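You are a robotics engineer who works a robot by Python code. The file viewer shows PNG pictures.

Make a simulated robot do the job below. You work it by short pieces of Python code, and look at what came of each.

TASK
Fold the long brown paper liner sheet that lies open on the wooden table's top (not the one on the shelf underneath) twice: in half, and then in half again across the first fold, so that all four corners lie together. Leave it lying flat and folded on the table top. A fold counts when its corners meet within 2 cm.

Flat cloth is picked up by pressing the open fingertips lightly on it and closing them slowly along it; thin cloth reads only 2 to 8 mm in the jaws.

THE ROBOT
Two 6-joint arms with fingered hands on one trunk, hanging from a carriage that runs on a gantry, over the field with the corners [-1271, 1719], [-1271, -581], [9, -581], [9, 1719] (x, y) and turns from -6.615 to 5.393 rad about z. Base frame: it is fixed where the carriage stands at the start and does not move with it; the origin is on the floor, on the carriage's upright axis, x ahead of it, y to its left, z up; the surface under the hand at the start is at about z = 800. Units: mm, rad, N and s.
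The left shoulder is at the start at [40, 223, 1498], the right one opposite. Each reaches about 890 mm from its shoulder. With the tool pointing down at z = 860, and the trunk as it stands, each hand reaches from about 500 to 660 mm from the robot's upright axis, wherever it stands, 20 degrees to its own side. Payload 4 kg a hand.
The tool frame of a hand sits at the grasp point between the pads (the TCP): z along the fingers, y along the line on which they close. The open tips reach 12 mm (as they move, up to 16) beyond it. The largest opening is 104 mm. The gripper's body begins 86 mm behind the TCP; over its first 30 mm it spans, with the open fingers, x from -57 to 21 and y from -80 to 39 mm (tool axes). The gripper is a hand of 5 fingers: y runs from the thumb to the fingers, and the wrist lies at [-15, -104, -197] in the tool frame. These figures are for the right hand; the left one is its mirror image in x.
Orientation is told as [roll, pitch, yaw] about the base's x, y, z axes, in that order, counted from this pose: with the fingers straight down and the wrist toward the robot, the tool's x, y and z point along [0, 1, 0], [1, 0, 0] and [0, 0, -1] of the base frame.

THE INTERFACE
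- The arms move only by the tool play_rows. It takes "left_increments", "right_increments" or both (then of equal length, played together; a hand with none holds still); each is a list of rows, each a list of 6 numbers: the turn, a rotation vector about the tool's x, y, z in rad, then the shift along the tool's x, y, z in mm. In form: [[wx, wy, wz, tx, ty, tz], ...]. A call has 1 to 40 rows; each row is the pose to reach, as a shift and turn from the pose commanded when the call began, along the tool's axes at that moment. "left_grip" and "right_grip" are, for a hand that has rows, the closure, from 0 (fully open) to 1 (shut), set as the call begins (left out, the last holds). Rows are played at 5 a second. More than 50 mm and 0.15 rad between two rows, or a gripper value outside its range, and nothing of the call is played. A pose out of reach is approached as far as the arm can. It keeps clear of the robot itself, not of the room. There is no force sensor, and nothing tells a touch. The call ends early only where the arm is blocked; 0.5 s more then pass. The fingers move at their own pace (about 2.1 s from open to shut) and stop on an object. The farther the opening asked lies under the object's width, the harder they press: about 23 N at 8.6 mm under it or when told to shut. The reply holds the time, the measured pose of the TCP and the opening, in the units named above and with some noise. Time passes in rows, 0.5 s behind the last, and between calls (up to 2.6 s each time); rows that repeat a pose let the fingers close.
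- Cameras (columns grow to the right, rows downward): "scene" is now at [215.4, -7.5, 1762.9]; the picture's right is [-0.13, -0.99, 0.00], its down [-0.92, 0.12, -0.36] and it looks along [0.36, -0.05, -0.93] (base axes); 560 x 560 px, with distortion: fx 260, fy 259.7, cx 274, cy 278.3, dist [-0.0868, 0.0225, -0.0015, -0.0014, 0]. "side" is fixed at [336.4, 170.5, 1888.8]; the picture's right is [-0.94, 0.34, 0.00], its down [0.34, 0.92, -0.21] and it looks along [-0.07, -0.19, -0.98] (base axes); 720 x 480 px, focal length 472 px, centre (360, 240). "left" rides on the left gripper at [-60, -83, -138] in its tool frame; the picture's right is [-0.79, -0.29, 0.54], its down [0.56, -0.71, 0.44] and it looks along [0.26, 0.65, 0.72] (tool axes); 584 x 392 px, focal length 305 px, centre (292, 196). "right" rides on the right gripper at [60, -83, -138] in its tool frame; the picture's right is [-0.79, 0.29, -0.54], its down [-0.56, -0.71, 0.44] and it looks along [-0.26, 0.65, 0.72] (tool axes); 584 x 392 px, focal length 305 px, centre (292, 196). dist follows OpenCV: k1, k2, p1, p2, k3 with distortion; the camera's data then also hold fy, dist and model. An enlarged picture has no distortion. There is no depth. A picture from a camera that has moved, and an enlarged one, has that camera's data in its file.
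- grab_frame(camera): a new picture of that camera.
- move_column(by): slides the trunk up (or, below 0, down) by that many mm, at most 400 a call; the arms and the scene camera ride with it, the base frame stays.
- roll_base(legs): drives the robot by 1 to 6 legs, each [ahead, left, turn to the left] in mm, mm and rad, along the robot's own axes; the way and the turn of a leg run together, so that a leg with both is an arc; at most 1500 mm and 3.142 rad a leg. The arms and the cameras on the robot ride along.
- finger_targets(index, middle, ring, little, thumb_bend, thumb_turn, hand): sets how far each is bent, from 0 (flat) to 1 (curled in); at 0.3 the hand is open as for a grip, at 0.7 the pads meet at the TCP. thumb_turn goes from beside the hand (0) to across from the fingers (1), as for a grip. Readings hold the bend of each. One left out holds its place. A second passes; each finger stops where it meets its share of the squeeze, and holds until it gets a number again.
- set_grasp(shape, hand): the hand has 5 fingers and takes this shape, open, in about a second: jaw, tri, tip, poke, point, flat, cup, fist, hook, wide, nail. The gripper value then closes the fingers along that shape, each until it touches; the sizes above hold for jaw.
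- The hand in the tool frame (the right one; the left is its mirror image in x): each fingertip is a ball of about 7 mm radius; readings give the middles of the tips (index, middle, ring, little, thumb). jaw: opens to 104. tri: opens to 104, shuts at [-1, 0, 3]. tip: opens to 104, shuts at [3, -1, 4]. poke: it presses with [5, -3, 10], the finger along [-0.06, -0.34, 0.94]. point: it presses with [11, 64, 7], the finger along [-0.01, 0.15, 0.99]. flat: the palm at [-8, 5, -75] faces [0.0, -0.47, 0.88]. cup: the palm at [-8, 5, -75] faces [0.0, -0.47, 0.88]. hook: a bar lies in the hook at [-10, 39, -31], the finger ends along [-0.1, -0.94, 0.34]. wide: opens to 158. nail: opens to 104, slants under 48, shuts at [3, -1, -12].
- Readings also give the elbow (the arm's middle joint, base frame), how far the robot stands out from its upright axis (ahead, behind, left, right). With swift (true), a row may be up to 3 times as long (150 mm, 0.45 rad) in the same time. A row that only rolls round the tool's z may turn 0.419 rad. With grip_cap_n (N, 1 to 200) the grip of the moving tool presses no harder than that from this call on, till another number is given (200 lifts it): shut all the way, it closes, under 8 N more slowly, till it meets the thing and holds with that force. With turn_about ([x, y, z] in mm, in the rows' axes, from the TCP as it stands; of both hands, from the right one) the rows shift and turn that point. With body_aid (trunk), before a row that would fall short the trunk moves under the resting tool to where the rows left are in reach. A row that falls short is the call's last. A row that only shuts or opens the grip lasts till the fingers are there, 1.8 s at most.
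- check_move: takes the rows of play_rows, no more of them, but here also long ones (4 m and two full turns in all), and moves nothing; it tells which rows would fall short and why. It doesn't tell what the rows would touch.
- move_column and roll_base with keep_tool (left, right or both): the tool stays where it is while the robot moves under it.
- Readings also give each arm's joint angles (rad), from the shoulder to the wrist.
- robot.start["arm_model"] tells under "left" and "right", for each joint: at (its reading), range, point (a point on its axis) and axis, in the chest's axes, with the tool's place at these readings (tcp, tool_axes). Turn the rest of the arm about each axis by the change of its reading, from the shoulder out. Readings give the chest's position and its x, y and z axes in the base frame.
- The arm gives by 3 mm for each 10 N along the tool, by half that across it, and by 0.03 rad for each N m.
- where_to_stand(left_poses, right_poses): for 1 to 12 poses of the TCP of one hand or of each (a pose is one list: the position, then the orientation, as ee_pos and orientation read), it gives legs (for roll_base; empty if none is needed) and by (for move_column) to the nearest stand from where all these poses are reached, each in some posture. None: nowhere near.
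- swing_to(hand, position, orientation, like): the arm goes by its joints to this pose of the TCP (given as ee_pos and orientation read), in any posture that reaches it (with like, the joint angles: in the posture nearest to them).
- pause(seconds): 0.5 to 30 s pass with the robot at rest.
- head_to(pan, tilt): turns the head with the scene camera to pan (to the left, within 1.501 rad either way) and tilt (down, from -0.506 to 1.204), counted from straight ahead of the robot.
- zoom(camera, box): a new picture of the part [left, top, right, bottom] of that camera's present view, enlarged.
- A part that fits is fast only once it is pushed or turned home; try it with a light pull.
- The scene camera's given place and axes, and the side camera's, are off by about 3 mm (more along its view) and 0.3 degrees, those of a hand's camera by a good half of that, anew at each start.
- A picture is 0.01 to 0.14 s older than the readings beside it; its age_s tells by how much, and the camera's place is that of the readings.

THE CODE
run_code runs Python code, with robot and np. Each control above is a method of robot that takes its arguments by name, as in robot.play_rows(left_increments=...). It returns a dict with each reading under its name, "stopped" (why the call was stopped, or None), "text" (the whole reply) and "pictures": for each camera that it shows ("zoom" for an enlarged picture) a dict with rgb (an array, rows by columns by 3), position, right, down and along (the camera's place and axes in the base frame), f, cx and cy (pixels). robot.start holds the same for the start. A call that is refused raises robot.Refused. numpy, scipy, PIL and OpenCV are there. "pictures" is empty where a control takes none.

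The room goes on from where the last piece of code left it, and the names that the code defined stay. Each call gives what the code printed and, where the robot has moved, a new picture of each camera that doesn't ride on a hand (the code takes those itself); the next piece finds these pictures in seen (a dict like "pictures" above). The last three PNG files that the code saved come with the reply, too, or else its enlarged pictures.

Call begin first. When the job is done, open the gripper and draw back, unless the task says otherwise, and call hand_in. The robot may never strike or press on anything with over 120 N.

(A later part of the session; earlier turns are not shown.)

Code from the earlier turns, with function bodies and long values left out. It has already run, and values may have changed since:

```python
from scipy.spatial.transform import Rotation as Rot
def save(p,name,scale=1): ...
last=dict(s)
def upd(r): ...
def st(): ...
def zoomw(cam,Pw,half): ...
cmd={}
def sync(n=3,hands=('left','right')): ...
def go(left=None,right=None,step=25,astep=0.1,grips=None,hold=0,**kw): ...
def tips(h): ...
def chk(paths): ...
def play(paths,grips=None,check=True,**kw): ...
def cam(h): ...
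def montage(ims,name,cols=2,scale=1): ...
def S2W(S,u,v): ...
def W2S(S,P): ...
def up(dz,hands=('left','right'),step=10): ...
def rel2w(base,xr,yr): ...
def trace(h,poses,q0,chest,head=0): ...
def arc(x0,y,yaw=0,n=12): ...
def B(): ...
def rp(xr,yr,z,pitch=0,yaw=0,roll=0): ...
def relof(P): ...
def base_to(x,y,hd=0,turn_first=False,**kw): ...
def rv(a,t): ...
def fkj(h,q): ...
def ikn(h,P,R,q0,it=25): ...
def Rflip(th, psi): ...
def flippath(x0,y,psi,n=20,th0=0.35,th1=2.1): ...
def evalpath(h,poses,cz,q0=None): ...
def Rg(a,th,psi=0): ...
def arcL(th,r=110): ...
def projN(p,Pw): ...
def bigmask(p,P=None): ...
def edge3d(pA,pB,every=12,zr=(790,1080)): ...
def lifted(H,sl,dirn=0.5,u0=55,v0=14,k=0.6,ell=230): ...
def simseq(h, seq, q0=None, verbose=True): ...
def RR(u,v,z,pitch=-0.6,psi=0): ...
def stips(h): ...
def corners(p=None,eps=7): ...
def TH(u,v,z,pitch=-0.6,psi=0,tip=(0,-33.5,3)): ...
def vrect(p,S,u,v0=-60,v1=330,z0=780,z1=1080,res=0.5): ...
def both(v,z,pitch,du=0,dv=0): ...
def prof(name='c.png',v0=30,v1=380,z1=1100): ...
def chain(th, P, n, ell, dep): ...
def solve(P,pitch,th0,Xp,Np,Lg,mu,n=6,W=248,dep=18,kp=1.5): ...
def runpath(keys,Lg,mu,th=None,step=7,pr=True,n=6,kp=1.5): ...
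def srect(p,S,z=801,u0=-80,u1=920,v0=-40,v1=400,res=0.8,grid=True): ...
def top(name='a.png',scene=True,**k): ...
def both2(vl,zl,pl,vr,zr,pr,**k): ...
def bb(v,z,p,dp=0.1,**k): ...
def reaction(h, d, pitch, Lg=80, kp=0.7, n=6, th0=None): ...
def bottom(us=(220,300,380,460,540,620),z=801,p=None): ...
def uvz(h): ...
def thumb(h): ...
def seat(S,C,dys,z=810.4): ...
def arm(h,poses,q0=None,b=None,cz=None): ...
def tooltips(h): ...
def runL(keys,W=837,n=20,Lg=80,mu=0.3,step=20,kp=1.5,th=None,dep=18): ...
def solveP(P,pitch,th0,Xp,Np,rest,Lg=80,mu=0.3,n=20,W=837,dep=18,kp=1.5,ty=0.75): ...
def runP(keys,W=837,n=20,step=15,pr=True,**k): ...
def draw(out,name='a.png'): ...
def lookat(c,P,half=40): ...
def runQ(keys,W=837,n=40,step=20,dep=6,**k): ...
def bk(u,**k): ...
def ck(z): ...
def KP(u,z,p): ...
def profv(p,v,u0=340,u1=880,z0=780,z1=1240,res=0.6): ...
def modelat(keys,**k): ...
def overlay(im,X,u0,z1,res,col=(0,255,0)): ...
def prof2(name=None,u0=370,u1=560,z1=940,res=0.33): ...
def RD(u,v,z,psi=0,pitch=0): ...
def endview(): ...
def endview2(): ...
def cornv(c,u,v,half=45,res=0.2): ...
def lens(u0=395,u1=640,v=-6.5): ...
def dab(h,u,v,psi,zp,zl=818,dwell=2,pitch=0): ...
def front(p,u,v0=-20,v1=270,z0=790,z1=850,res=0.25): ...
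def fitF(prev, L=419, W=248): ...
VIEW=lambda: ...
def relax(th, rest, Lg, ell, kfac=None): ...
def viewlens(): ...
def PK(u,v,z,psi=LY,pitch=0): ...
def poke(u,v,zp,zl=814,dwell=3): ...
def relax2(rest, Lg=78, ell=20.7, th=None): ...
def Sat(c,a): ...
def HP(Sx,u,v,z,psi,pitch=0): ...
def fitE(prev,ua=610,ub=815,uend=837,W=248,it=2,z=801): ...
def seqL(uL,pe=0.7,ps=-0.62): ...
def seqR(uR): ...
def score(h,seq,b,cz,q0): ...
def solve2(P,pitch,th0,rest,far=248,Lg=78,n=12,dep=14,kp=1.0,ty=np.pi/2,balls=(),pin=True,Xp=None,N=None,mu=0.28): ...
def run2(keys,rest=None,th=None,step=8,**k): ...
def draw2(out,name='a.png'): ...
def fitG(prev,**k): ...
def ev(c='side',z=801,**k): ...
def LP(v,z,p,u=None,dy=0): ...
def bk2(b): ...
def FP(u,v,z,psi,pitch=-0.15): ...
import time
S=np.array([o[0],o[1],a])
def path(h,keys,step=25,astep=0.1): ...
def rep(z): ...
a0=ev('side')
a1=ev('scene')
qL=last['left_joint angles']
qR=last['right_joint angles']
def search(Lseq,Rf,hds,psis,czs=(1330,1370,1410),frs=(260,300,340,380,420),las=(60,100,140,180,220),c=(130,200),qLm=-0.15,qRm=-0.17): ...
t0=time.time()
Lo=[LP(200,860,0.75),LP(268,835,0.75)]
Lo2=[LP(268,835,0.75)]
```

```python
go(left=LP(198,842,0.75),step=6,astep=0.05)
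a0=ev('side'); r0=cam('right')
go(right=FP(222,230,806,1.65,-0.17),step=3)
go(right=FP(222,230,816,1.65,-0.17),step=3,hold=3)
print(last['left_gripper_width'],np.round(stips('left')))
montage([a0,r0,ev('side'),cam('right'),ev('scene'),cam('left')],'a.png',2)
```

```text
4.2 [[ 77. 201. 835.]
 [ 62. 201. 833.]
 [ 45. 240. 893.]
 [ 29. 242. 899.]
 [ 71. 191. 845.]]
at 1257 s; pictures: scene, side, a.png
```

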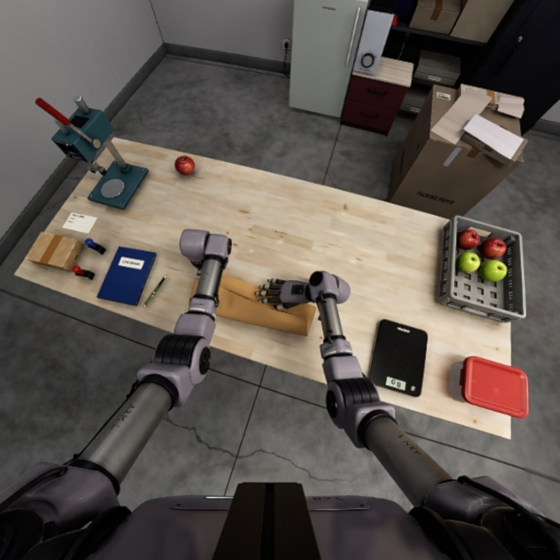

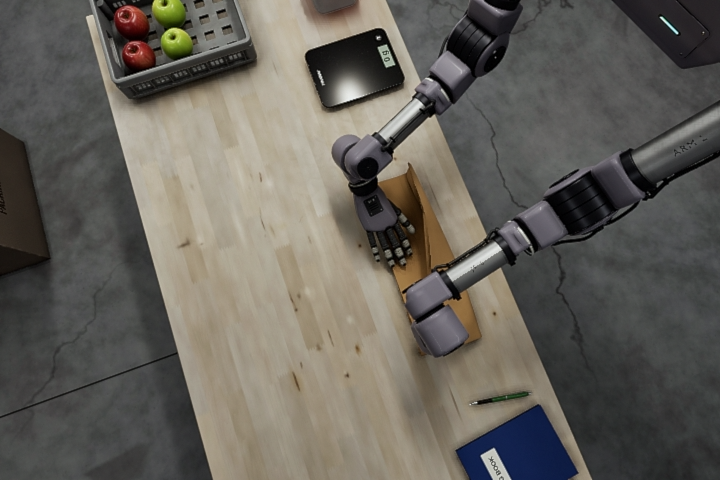

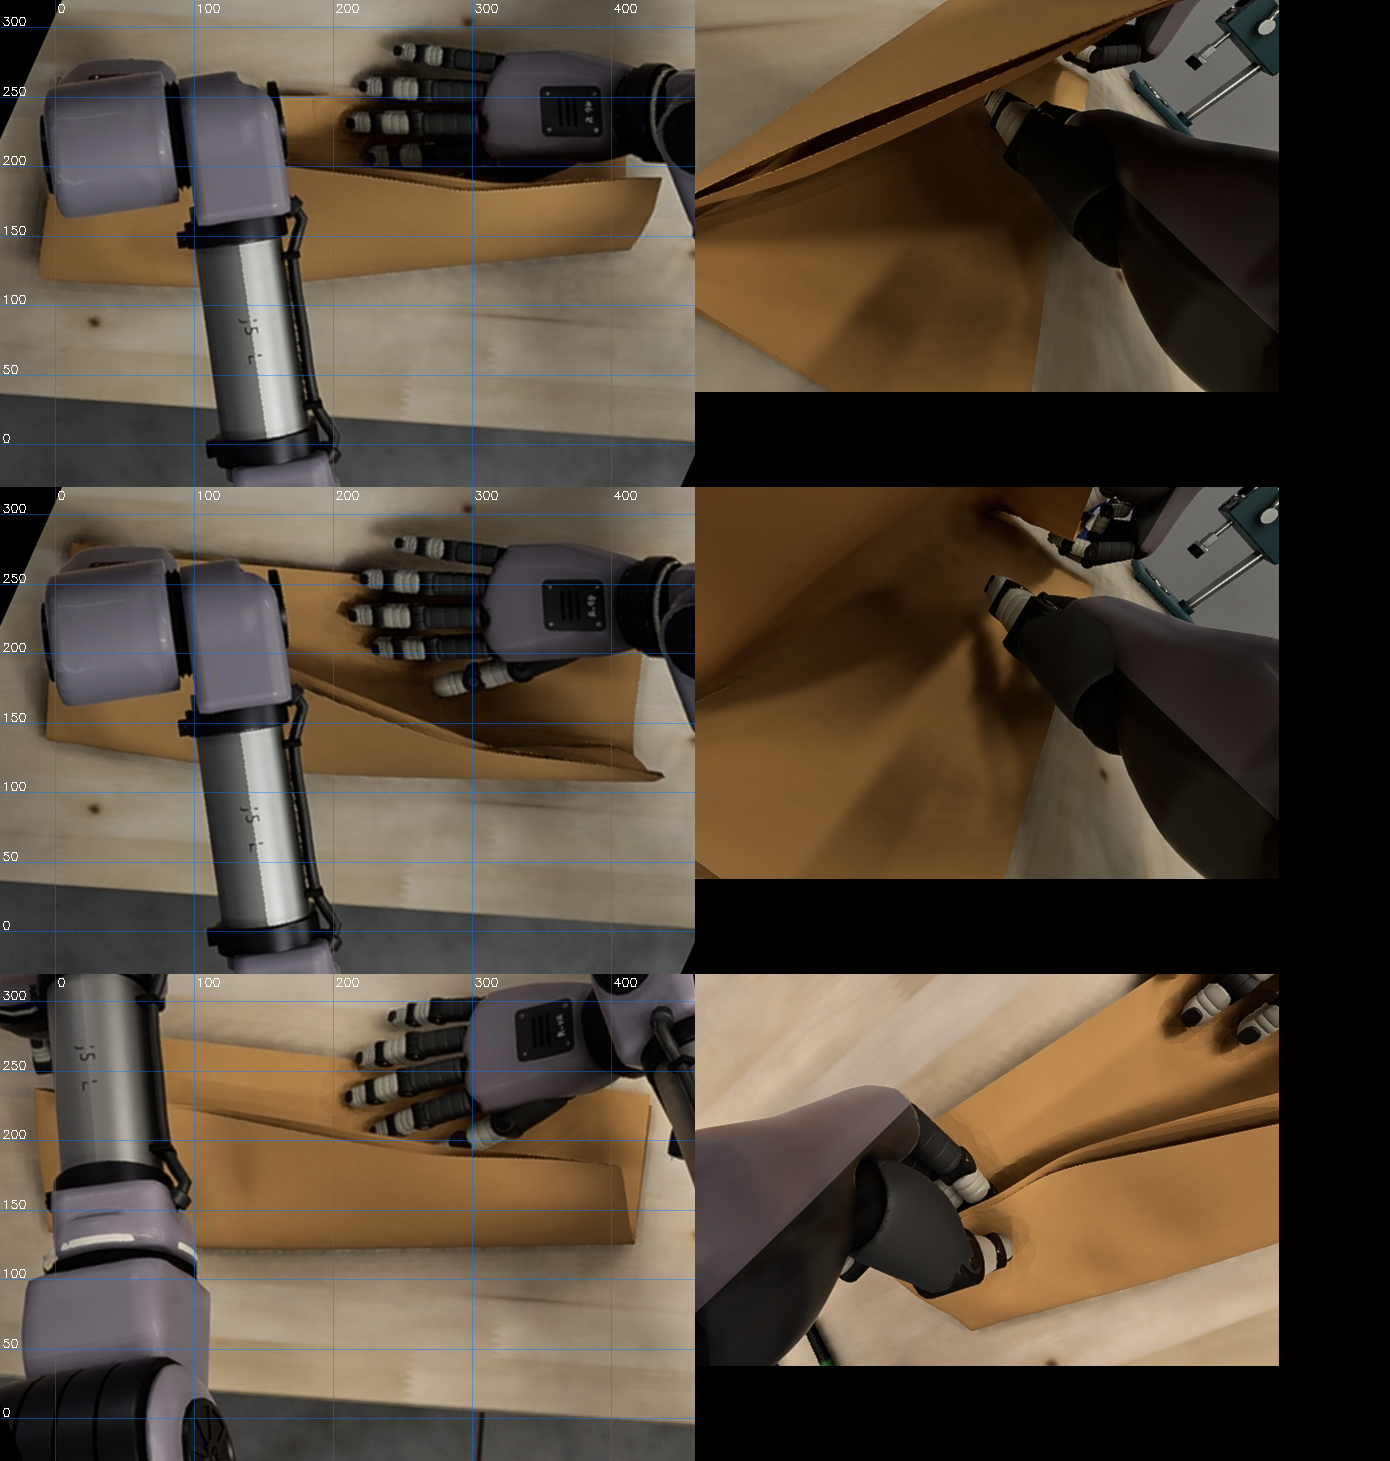

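```python
c=S2W(S,427,237); a=S[2]-0.108
o=c-S2W(np.array([0,0,a]),418,248); S=np.array([o[0],o[1],a]); print(S,uvz('left'),W2S(S,B()))
montage([ev('side'),ev('scene')],'a.png',2)
Lo=[LP(170,845,0.75),LP(183,814,0.75)]
for ut in (240,280):
  for hd in (-0.1,0.1,0.3):
    o=search(Lo,lambda psi:[FP(250,236,830,psi),FP(250,236,803,psi),FP(ut,120,850,1.5),FP(ut,120,812,1.5),FP(410,120,812,1.5)],[hd],(1.8,2.0),czs=(1370,1410),frs=(380,420,460),las=(100,120,140,160,180)); print(ut,hd,o[:1])
```

```text
[-26.893 259.83   -0.039] [ 68.1 170.8 842. ] (np.float64(432.0462155838543), np.float64(-227.7972210304632))
240 -0.1 [(-0.03, 1.8, 1370, 420, 140, [-263.94, 24.83, -0.1], [0.0, 0.46, 0.18, -0.18, 1.39, 1043.38, -1.72], [0.0, 0.16, 0.2, -0.2, 0.72, 1024.61, -1.52])]
240 0.1 [(-0.05, 1.8, 1410, 460, 120, [-277.78, -43.12, 0.1], [0.0, 0.3, 0.21, -0.2, 0.95, 1104.77, -1.49], [0.0, 0.13, 0.21, -0.19, 0.66, 1065.49, -1.3])]
240 0.3 [(-0.09, 1.8, 1410, 460, 100, [-241.96, -109.27, 0.3], [0.0, 0.26, 0.16, -0.24, 0.84, 1115.85, -1.44], [0.0, 0.33, 0.14, -0.26, 1.17, 1067.26, -1.06])]
280 -0.1 [(0.01, 1.8, 1410, 380, 160, [-226.14, 0.94, -0.1], [0.0, 0.47, 0.27, -0.13, 1.41, 1071.8, -1.63], [0.0, 0.16, 0.24, -0.16, 0.72, 1065.45, -1.45])]
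280 0.1 [(-0.02, 1.8, 1370, 460, 140, [-275.79, -63.02, 0.1], [0.0, 0.37, 0.23, -0.17, 1.14, 1062.1, -1.64], [0.0, 0.26, 0.25, -0.15, 0.99, 1026.85, -1.35])]
280 0.3 [(-0.05, 1.8, 1410, 460, 120, [-236.05, -128.37, 0.3], [0.0, 0.27, 0.2, -0.2, 0.86, 1112.57, -1.45], [0.0, 0.33, 0.19, -0.21, 1.17, 1067.38, -1.09])]
at 1257 s; pictures: a.png
```

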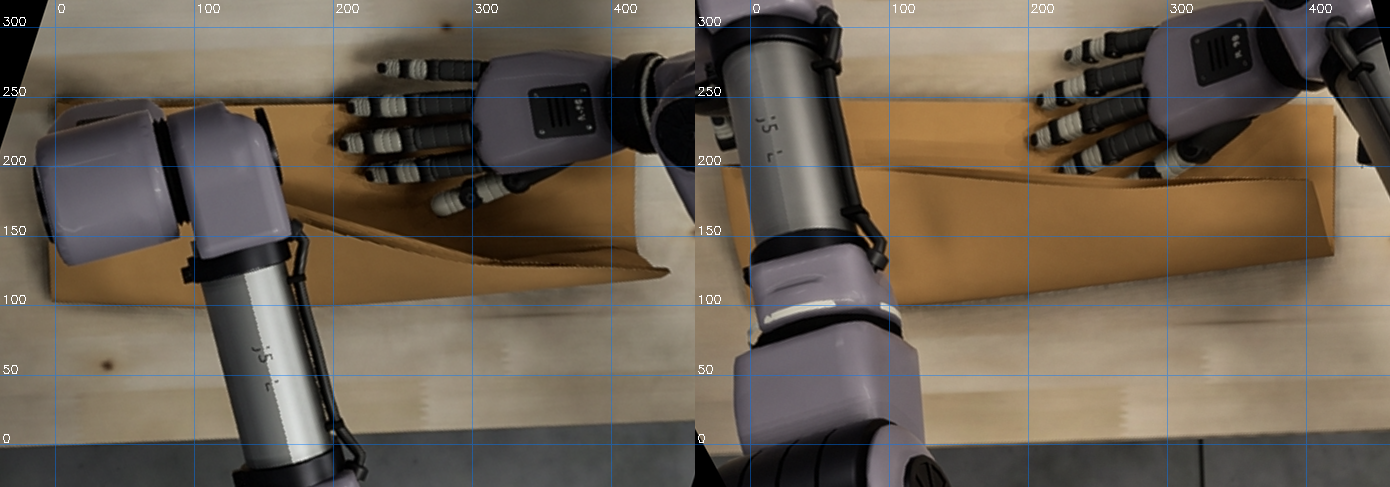

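```python
go(right=FP(260,255,850,1.76,-0.17),step=12)
def stand(bT,n=3,keep='left'):
    b0=np.array(B()); bT=np.array(bT,float)
    for k in range(1,n+1):
        b=b0+(bT-b0)*k/n
        base_to(b[0],b[1],b[2],turn_first=True,keep_tool=keep); print(B(),uvz('left'),uvz('right'),last['stopped'])
stand([-240,5,-0.1])
st()
montage([ev('side'),ev('scene')],'a.png',2)
```

```text
[-261.4, -105.1, 0.164] [ 68.1 171.2 841.2] [370.6 277.8 814.2] None
[-252.0, -53.1, 0.033] [ 70.4 170.9 841.5] [385.  278.8 814.7] None
[-238.9, 7.5, -0.097] [ 70.4 170.6 841.8] [385.5 276.3 814.7] None
left [140.8, 182.9, 841.7] [-0.002, 0.747, 0.059] w 4.2 q [0.101, -0.129, 0.0, 1.534, -0.11, -1.733, 0.166]
right [234.3, -136.0, 814.7] [-0.001, -0.165, 1.314] w 36.4 q [0.319, -0.068, 0.0, 1.18, 0.747, -1.388, -1.497]
base [-238.9, 7.5, -0.097] chest [-240.3, 8.0, 1406.0] t 1275.0
at 1275 s; pictures: scene, side, a.png
```

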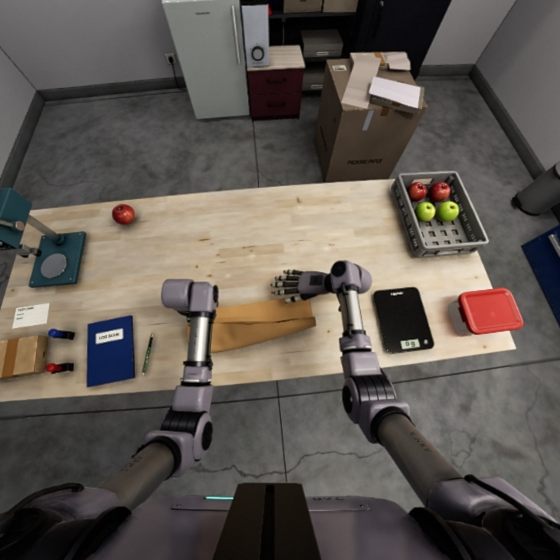

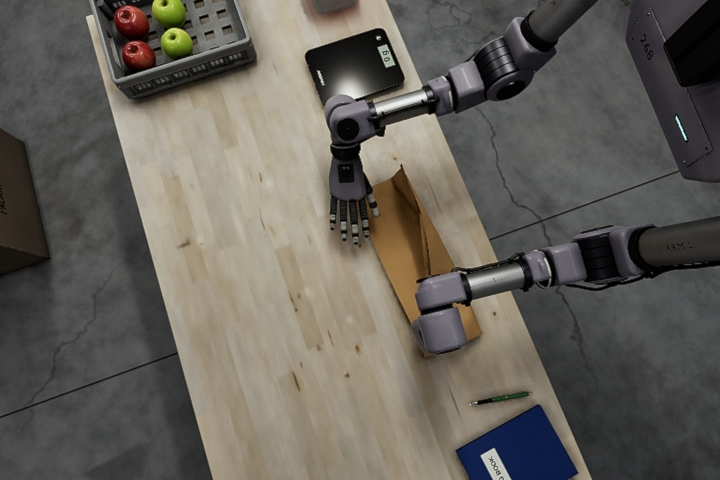

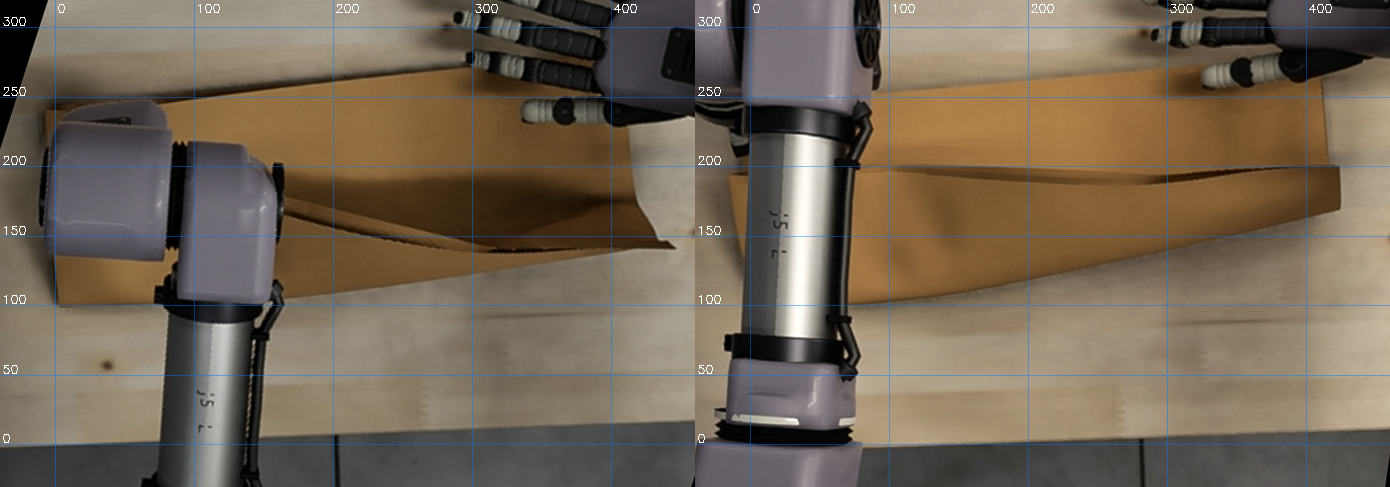

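```python
c=S2W(S,408,281); a=S[2]+0.1
o=c-S2W(np.array([0,0,a]),418,248); S=np.array([o[0],o[1],a]); print(S,uvz('left'),W2S(S,B()))
PS=1.75
for ut in (255,270,285,300):
    K=[FP(ut,234,845,PS,-0.17),FP(ut,234,815,PS,-0.17),FP(ut,234,799,PS,-0.17)]
    bad=chk({'right':path('right',K,10)}); print(ut,bad)
    if not bad: break
print(np.round(arm('right',K),2))
play({'right':path('right',K[:2],10)})
montage([ev('side'),ev('scene')],'a.png',2)
```

```text
[-35.029 243.285   0.061] [ 71.1 171.9 841.8] (np.float64(222.83390367209057), np.float64(-217.95120365615696))
255 [('right hand would fall short', 'row 8, 9, 10 (row 8: the arm is stretched; short by 10.0 mm and 0.0 rad; the last pose is in reach with the trunk moved by -100.0 mm; with body_aid the robot looks for a place from which the rows are in reach)')]
270 [('right hand would fall short', 'row 8, 9, 10 (row 8: the arm is stretched; short by 11.0 mm and 0.0 rad; the last pose is in reach with the trunk moved by -100.0 mm; with body_aid the robot looks for a place from which the rows are in reach)')]
285 [('right hand would fall short', 'row 7, 8, 9, 10 (row 7: the arm is stretched; short by 3.0 mm and 0.0 rad; the last pose is in reach with the trunk moved by -100.0 mm; with body_aid the robot looks for a place from which the rows are in reach)')]
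300 [('right hand would fall short', 'row 7, 8, 9, 10 (row 7: the arm is stretched; short by 6.0 mm and 0.0 rad; the last pose is in reach with the trunk moved by -150.0 mm; with body_aid the robot looks for a place from which the rows are in reach)')]
[[ 0.    0.13  0.33  0.62 -0.07  0.    0.67  0.71 -1.57 -1.97]
 [ 0.03  0.02  0.04  0.87 -0.06  0.    0.07  0.75 -1.31 -2.19]
 [ 0.07  0.02  0.04  0.85 -0.06  0.    0.07  0.75 -1.3  -2.2 ]]
Traceback (most recent call last):
  File "code178", line 9, in <module>
    play({'right':path('right',K[:2],10)})
    ~~~~^^^^^^^^^^^^^^^^^^^^^^^^^^^^^^^^^^
  File "code9", line 12, in play
    if bad: raise RuntimeError('would fall short: %s'%bad)
            ^^^^^^^^^^^^^^^^^^^^^^^^^^^^^^^^^^^^^^^^^^^^^^
RuntimeError: would fall short: [('right hand would fall short', 'row 7, 8 (row 7: the arm is stretched; short by 6.0 mm and 0.0 rad; the last pose is in reach with the trunk moved by -100.0 mm; with body_aid the robot looks for a place from which the rows are in reach)')]
at 1275 s; pictures: scene, side
```

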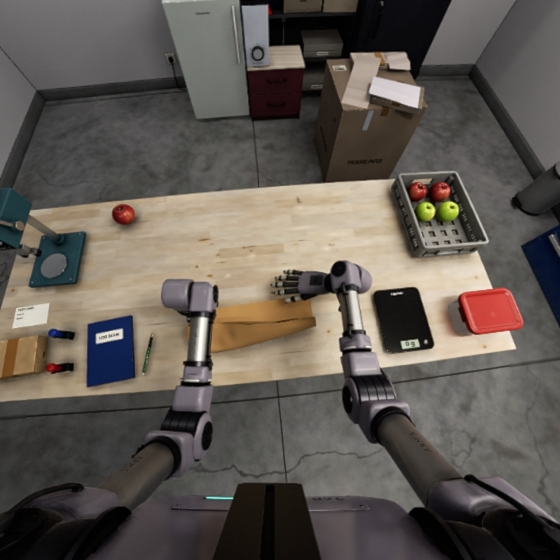

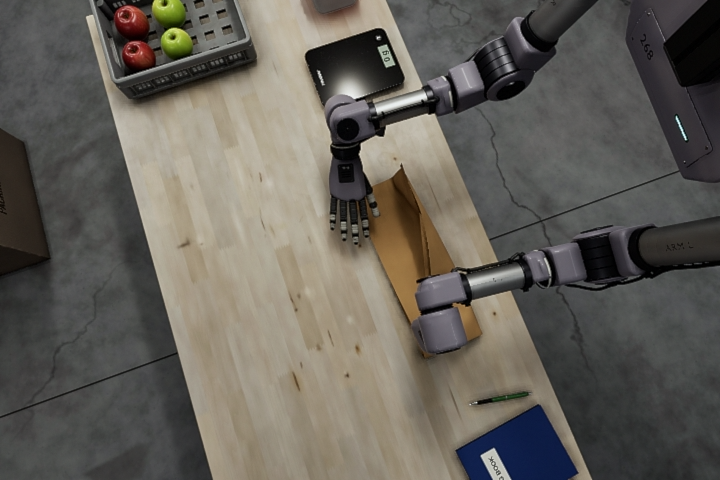

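```python
def ck2(z,keep='both'):
    r=upd(robot.move_column(by=float(z-last['chest position'][2]),keep_tool=keep)); sync(); print('col',r['stopped'],last['chest position'][2],uvz('left'),uvz('right'))
ck2(1365)
PS=1.72
for ut in (255,270,285,300):
    K=[FP(ut,234,845,PS,-0.17),FP(ut,234,818,PS,-0.17),FP(ut,234,799,PS,-0.17)]
    bad=chk({'right':path('right',K,10)}); print(ut,bad)
    if not bad: break
print(np.round(arm('right',K),2))
print(chk({'left':path('left',[LP(183,814,0.75)],10)}))
play({'right':path('right',K[:2],10)})
montage([ev('side'),ev('scene')],'a.png',2)
```

```text
col None 1367.4 [ 71.2 171.7 841.9] [395.2 245.8 814.1]
255 []
[[ 0.    0.28  0.24  0.47 -0.16  0.    1.04  0.66 -1.7  -1.77]
 [ 0.    0.22  0.25  0.51 -0.15  0.    0.88  0.66 -1.6  -1.84]
 [ 0.    0.16  0.26  0.56 -0.14  0.    0.73  0.67 -1.52 -1.9 ]]
[]
at 1280 s; pictures: scene, side, a.png
```

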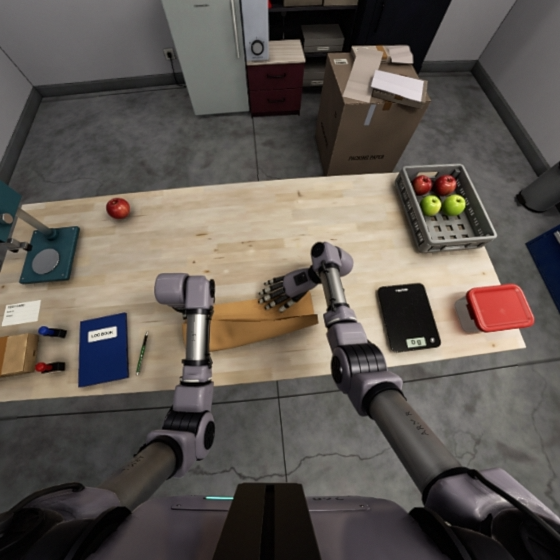

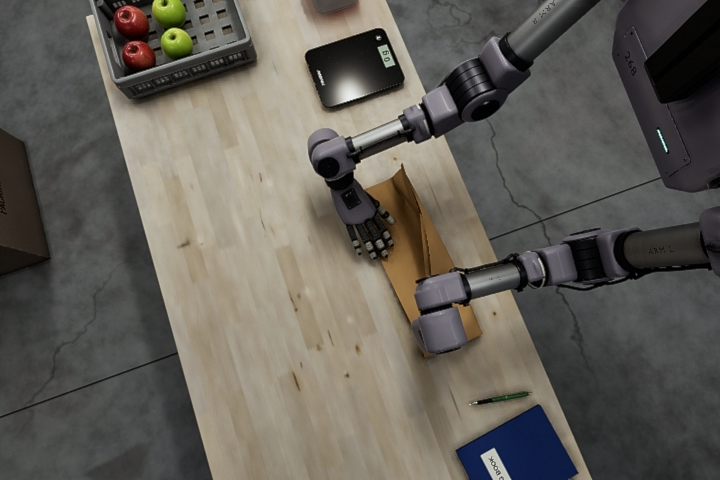

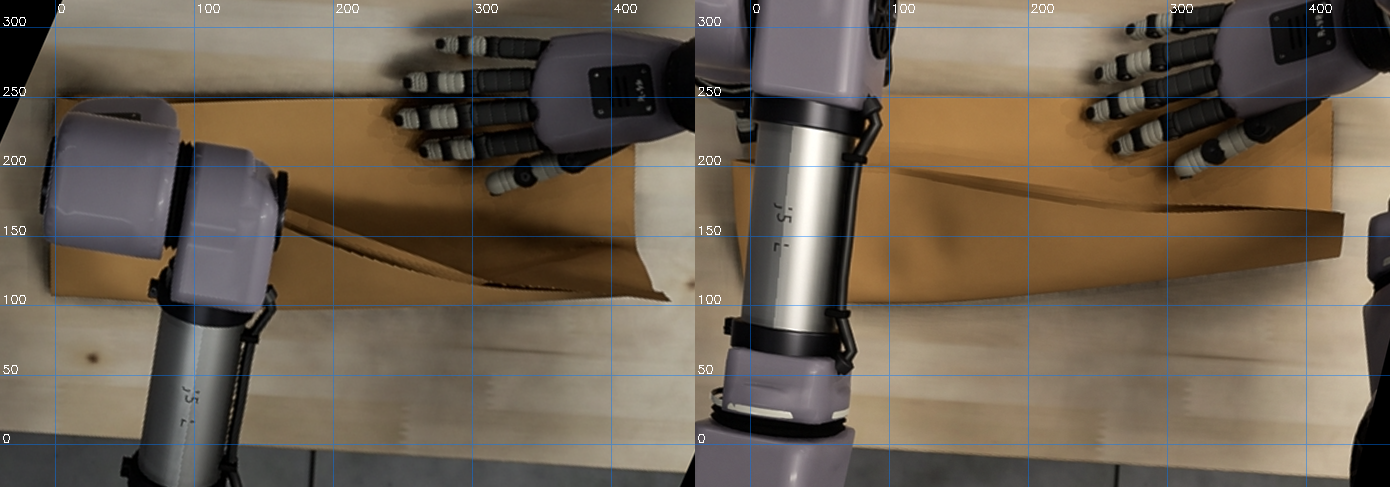

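```python
go(right=FP(255,234,806,PS,-0.17),step=4); go(right=FP(255,234,799,PS,-0.17),step=3,hold=1); rep(799)
go(left=LP(180,832,0.8),step=4,astep=0.03)
go(left=LP(184,822,0.8),step=4,astep=0.03,hold=1)
print(last['left_gripper_width'],np.round(stips('left')),last['left_ee_pos'][2]-cmd['left'][0][2])
montage([ev('side'),ev('scene'),cam('right'),cam('left')],'a.png',2)
```

```text
799 4.2 [807. 808. 810. 817. 825.] [0.02, 0.0, 0.0, 0.01, 0.7, 0.01] [0.001, -0.187, 1.782]
4.5 [[ 76. 185. 817.]
 [ 60. 186. 815.]
 [ 44. 227. 873.]
 [ 28. 230. 879.]
 [ 70. 176. 829.]] 1.3999999999999773
at 1285 s; pictures: scene, side, a.png
```

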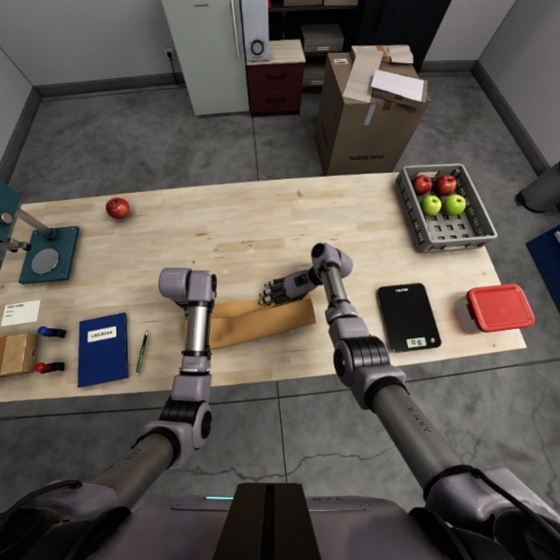

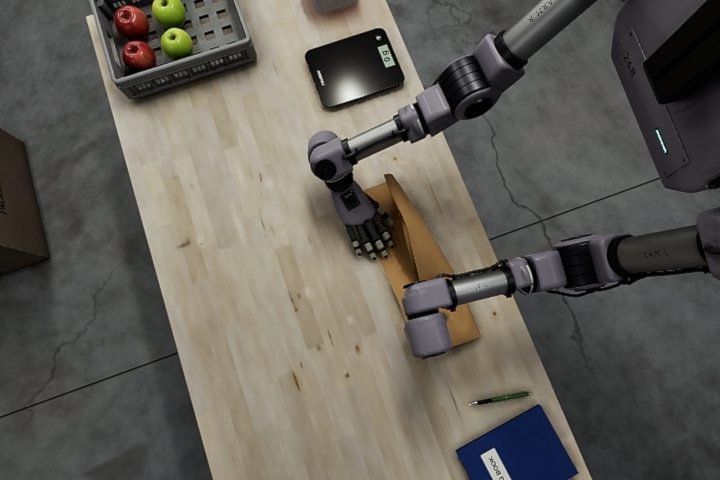

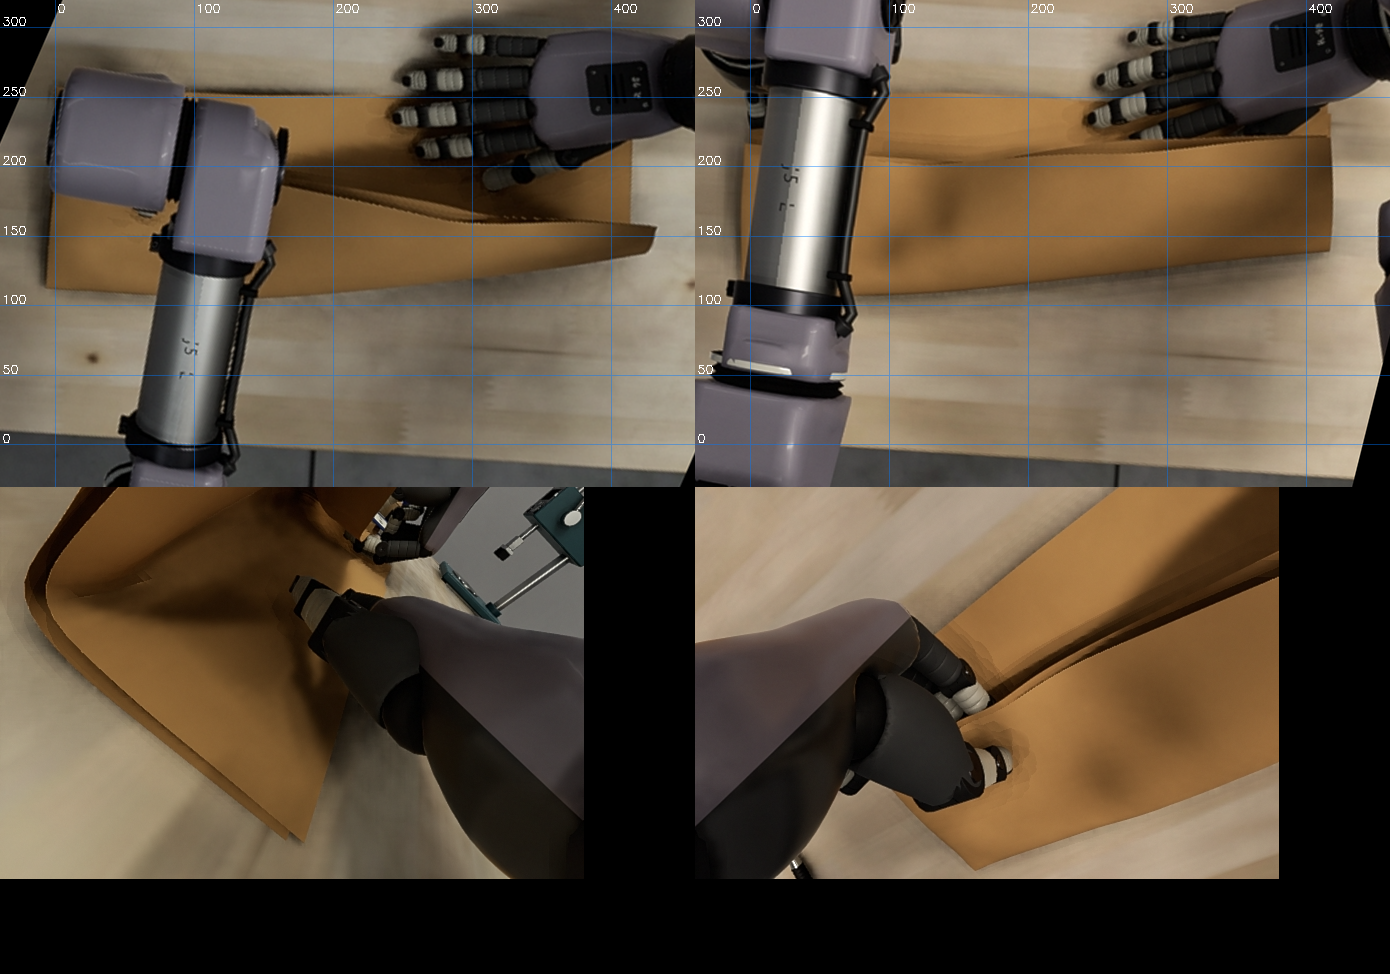

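```python
for z in (818,815,812):
    go(left=LP(183,z,0.8),step=2,hold=1)
    print(z,last['left_gripper_width'],np.round(last['left_ee_pos'][2]-z,1),last['left_orientation'],np.round(stips('left'),1)[[0,1,4]].tolist(),last['left_bend'])
p=cam('right'); save(robot.zoom(camera='right',box=[250,0,450,134])['pictures']['zoom'],'a.png')
```

```text
818 4.5 1.8 [0.005, 0.794, 0.051] [[77.0, 187.0, 813.0], [62.0, 187.0, 813.0], [71.0, 177.0, 825.0]] [0.71, 0.7, 1.0, 1.0, 0.67, 1.0]
815 4.3 2.1 [0.004, 0.79, 0.049] [[76.0, 187.0, 811.0], [60.0, 187.0, 811.0], [70.0, 176.0, 823.0]] [0.71, 0.71, 1.0, 1.0, 0.67, 1.0]
812 4.0 3.9 [0.006, 0.785, 0.051] [[76.0, 188.0, 810.0], [60.0, 188.0, 813.0], [70.0, 178.0, 822.0]] [0.71, 0.71, 1.0, 1.0, 0.67, 1.0]
at 1288 s; pictures: scene, side, a.png
```

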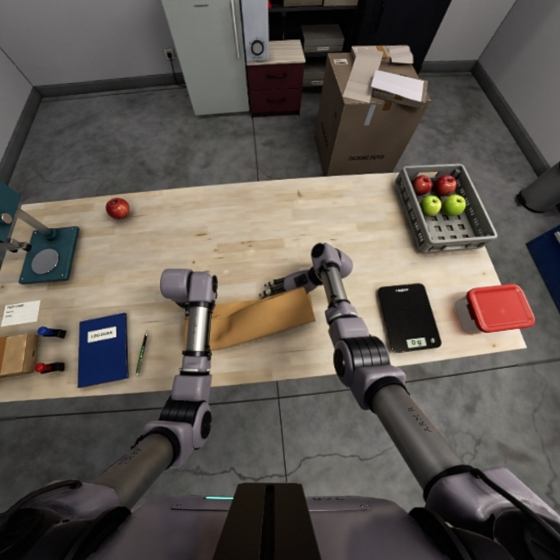

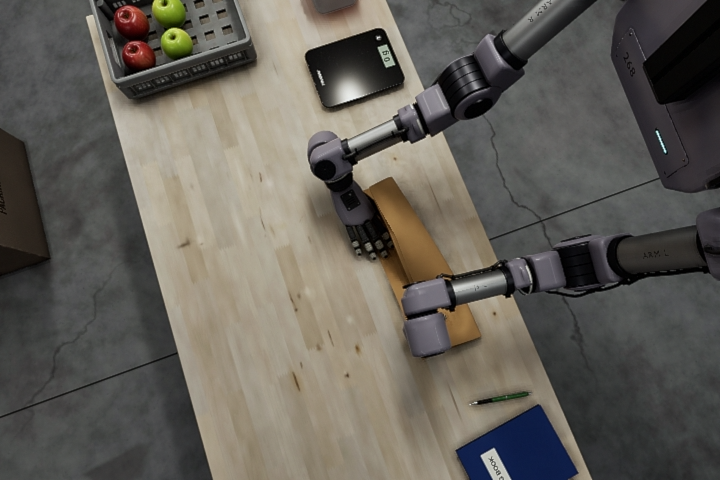

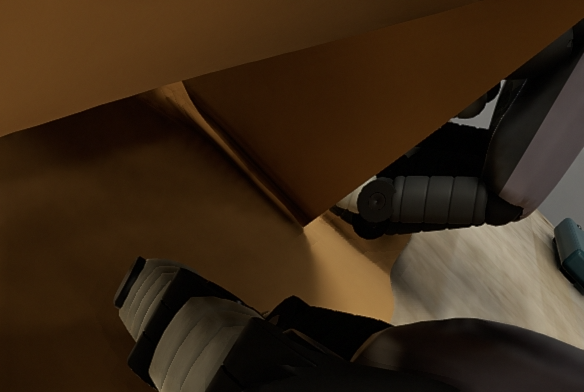

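```python
a0=ev('side'); a1=ev('scene')
go(right=FP(255,234,806,PS,-0.17),step=3)
go(right=FP(255,234,815,PS,-0.17),step=3,hold=2)
montage([a0,a1,ev('side'),ev('scene'),cam('right'),cam('left')],'a.png',2)
```

```text
at 1291 s; pictures: scene, side, a.png
```

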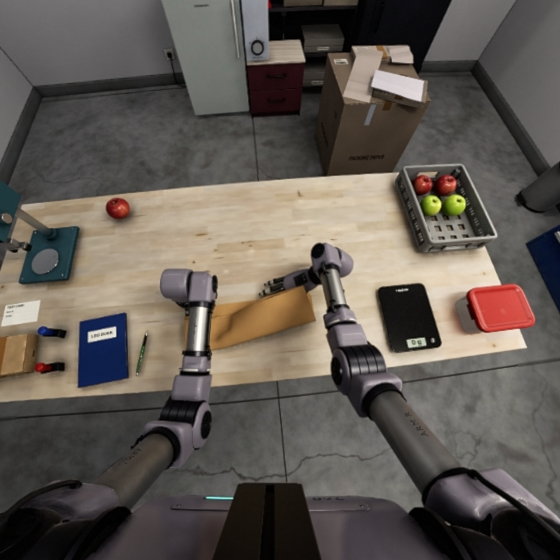

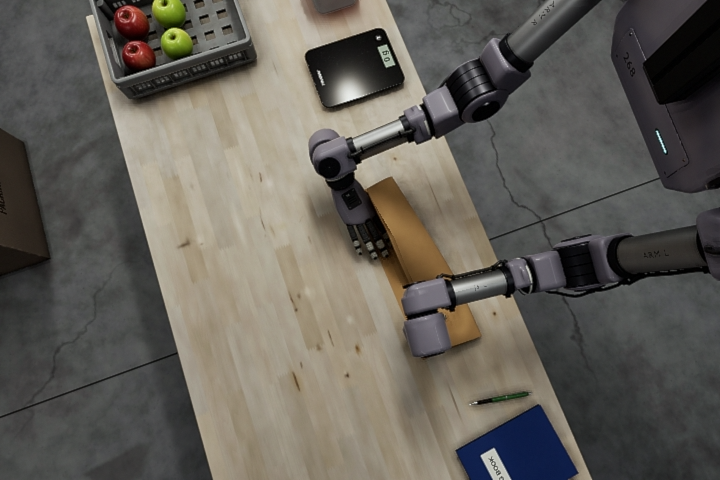

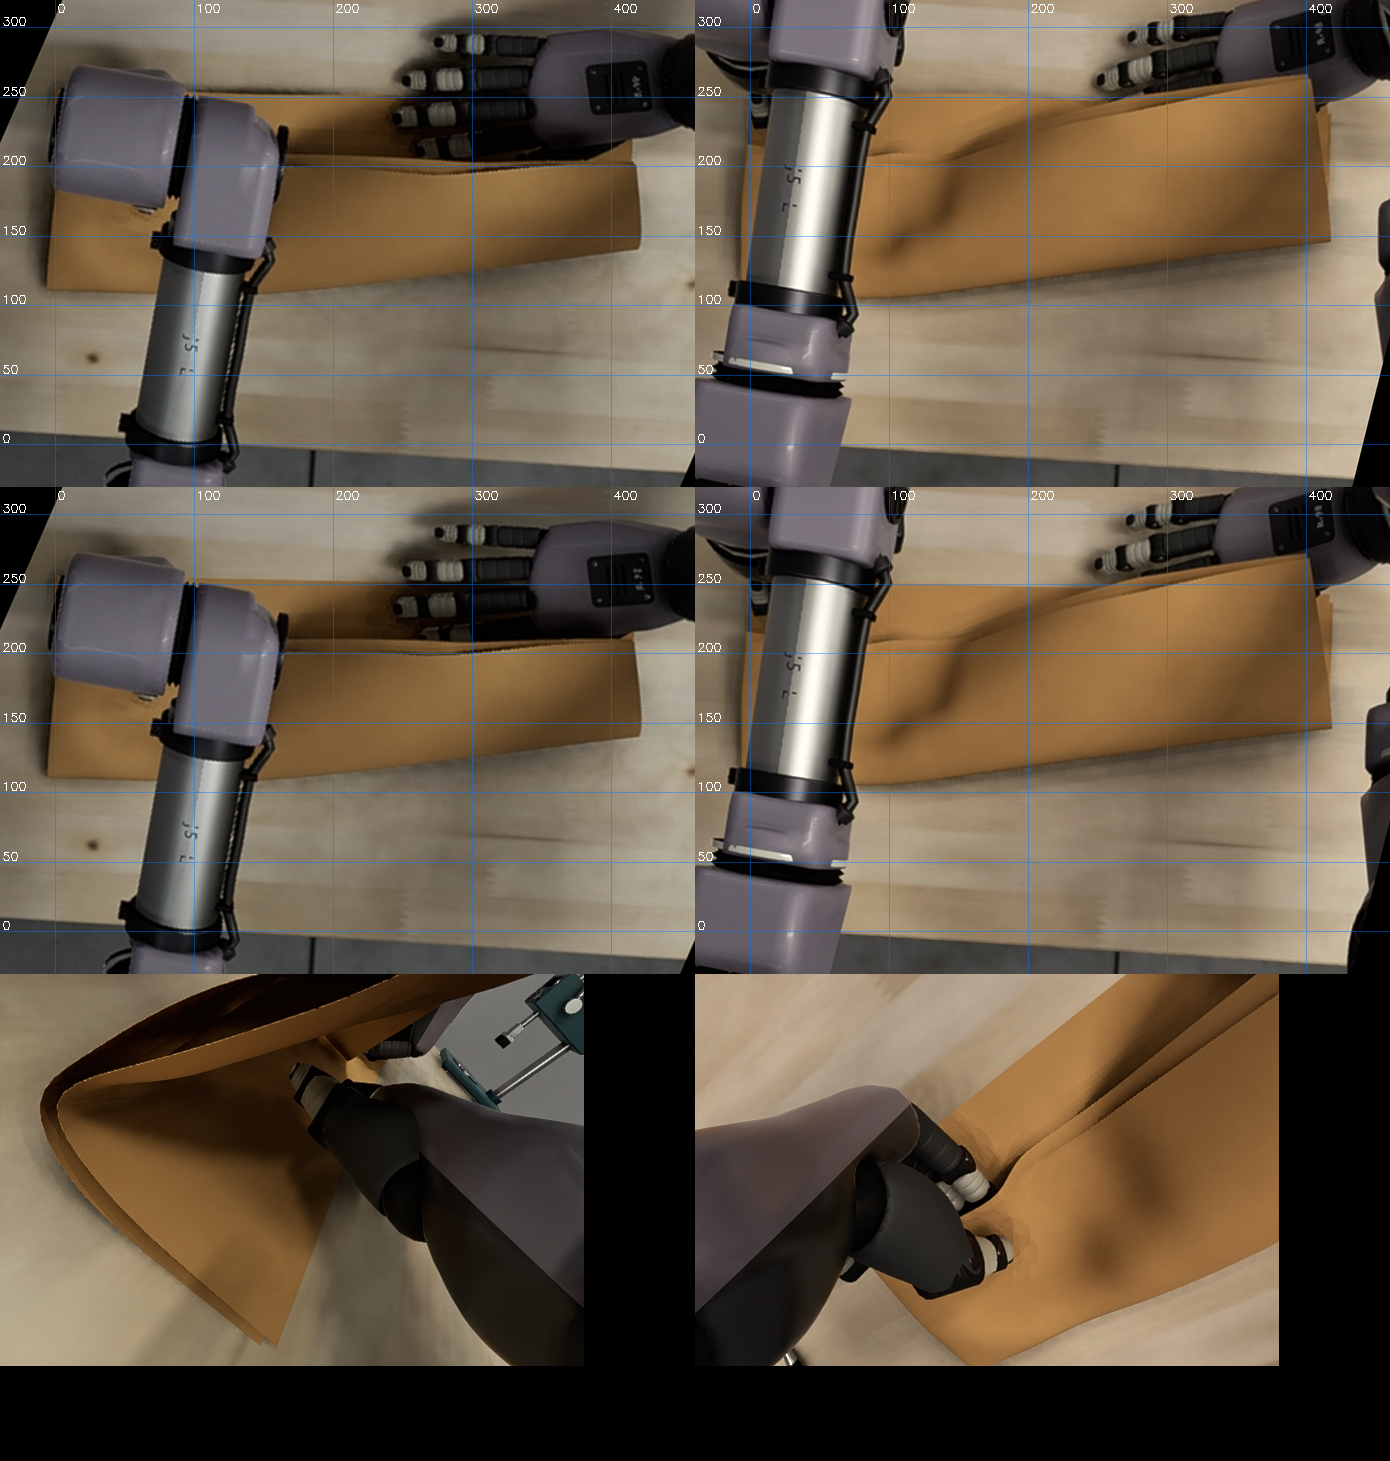

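```python
K=[FP(270,285,825,1.6,-0.17),FP(290,290,880,1.55,-0.17),FP(300,260,935,1.5,-0.17),FP(290,135,935,1.5,-0.17)]
print(np.round(arm('right',K),2)); 
for ut in (220,240,260,280):
  for psi in (1.3,1.5):
    print(ut,psi,[b[1][:60] for b in chk({'right':path('right',K+[FP(ut,130,860,psi,-0.17),FP(ut,125,815,psi,-0.17)],30)})])
play({'right':path('right',K,15)})
montage([ev('side'),ev('scene'),cam('right'),cam('left')],'a.png',2)
```

```text
[[ 0.    0.16  0.29  0.63 -0.12  0.    0.72  0.72 -1.49 -1.79]
 [ 0.    0.29  0.31  0.52 -0.09  0.    1.1   0.74 -1.67 -1.6 ]
 [ 0.    0.44  0.17  0.37 -0.07  0.    1.51  0.78 -1.84 -1.4 ]
 [ 0.    0.34  0.07  0.01 -0.07  0.    1.99  0.81 -1.94 -1.33]]
220 1.3 ["row 15, 16, 17, 18 (row 15: the arm would meet the robot's b"]
220 1.5 ["row 15, 16, 17, 18 (row 15: the arm would meet the robot's b"]
240 1.3 ["row 15, 16, 17, 18 (row 15: the arm would meet the robot's b"]
240 1.5 ["row 16, 17 (row 16: the arm would meet the robot's body; sho"]
260 1.3 []
260 1.5 []
280 1.3 []
280 1.5 []
at 1296 s; pictures: scene, side, a.png
```

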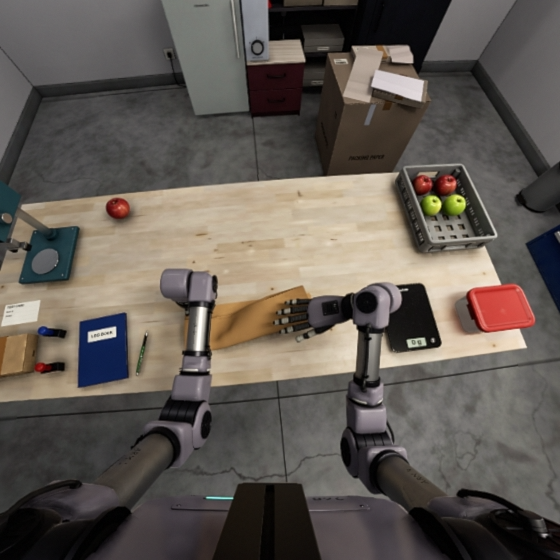

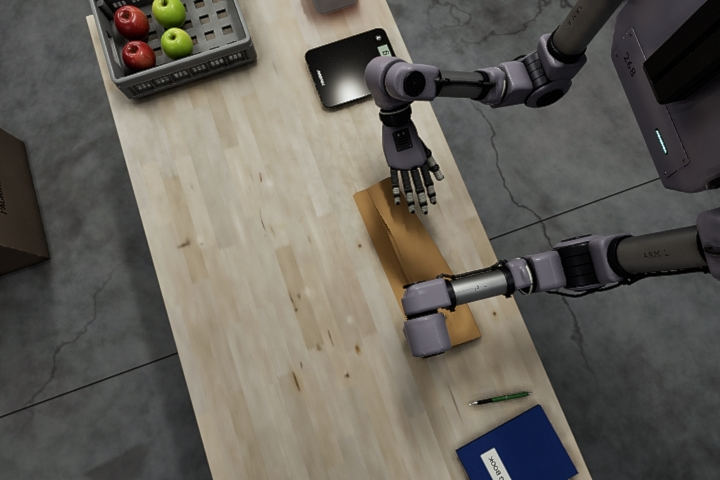

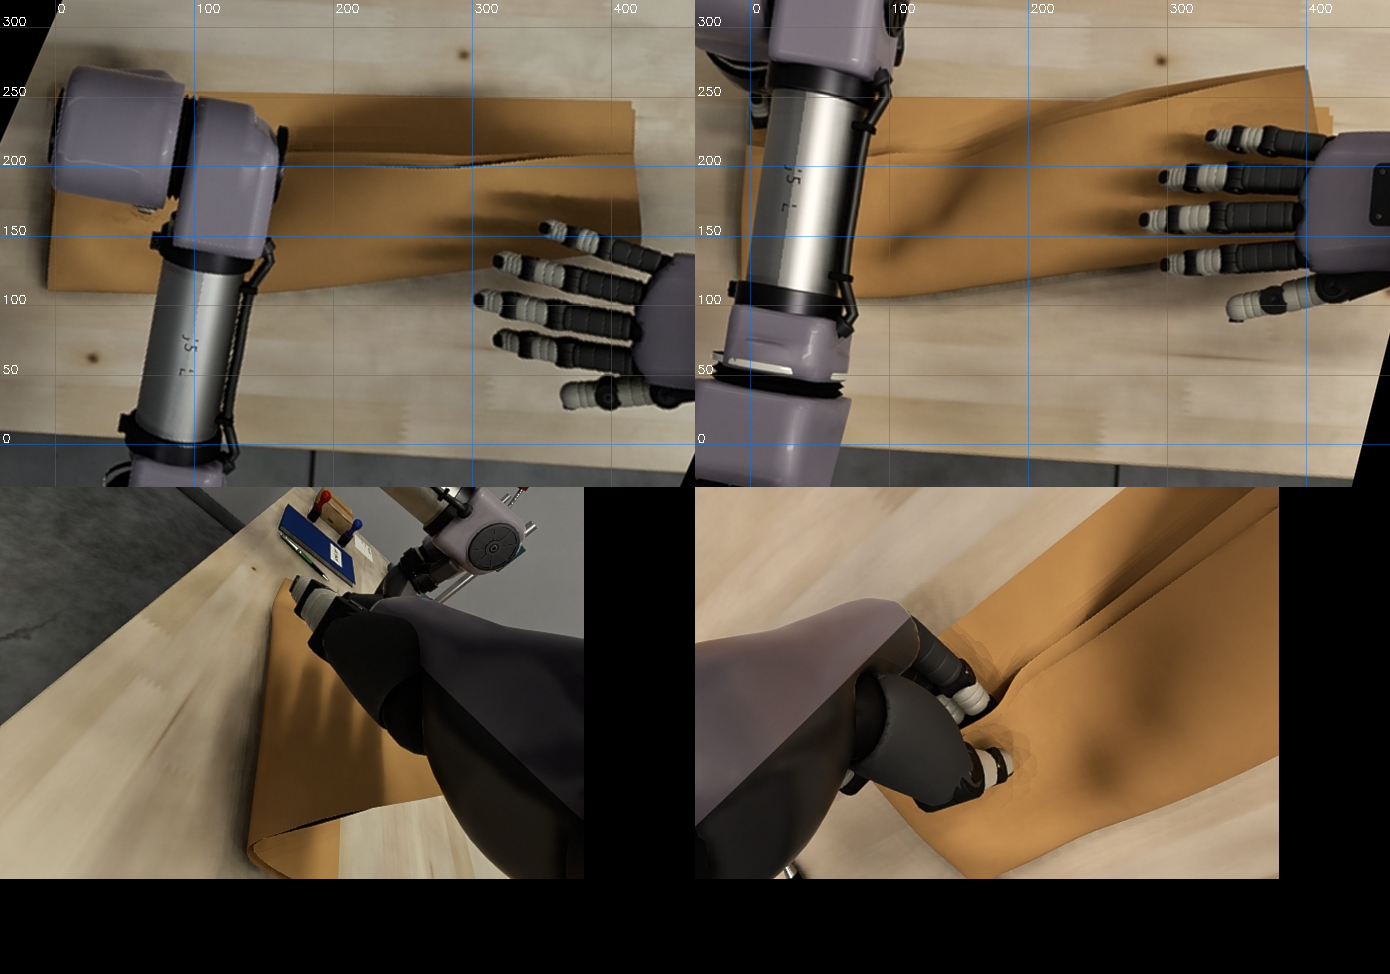

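```python
ps=zoomw('side',np.r_[S2W(S,209,140),800],115); pc=zoomw('scene',np.r_[S2W(S,209,140),800],80)
Cs=np.r_[W2S(S,ps['position']),ps['position'][2]]; Cc=np.r_[W2S(S,pc['position']),pc['position'][2]]; print(Cs,Cc)
def tri2(a,b,Cs=None,Cc=None):
    Cs=CS if Cs is None else Cs; Cc=CC if Cc is None else Cc
    best=None
    for h in np.arange(-5,200,0.5):
        A=np.array(a)+(Cs[:2]-a)*h/(Cs[2]-801); Bq=np.array(b)+(Cc[:2]-b)*h/(Cc[2]-801); d=np.linalg.norm(A-Bq)
        if best is None or d<best[0]: best=(d,(A+Bq)/2,h)
    return np.round(np.r_[best[1],801+best[2],best[0]],1)
CS,CC=Cs,Cc
print(tri2((415,209),(400,272)))
for us,vs,uc,vc in [(260,200,252,248),(200,201,195,230),(330,203,318,258)]: print(tri2((us,vs),(uc,vc)))
pr=cam('right')
montage([front(pr,410,90,270,790,920,0.25),front(pr,395,90,270,790,920,0.25)],'a.png')
```

```text
[  95.433  366.265 1888.8  ] [ 256.23   -5.5  1630.2 ]
[376.9 228.  932.    0.8]
[248.8 216.4 900.    7.9]
[196.8 211.4 862.5   5.9]
[307.3 220.9 916.    4.4]
at 1296 s; pictures: a.png
```

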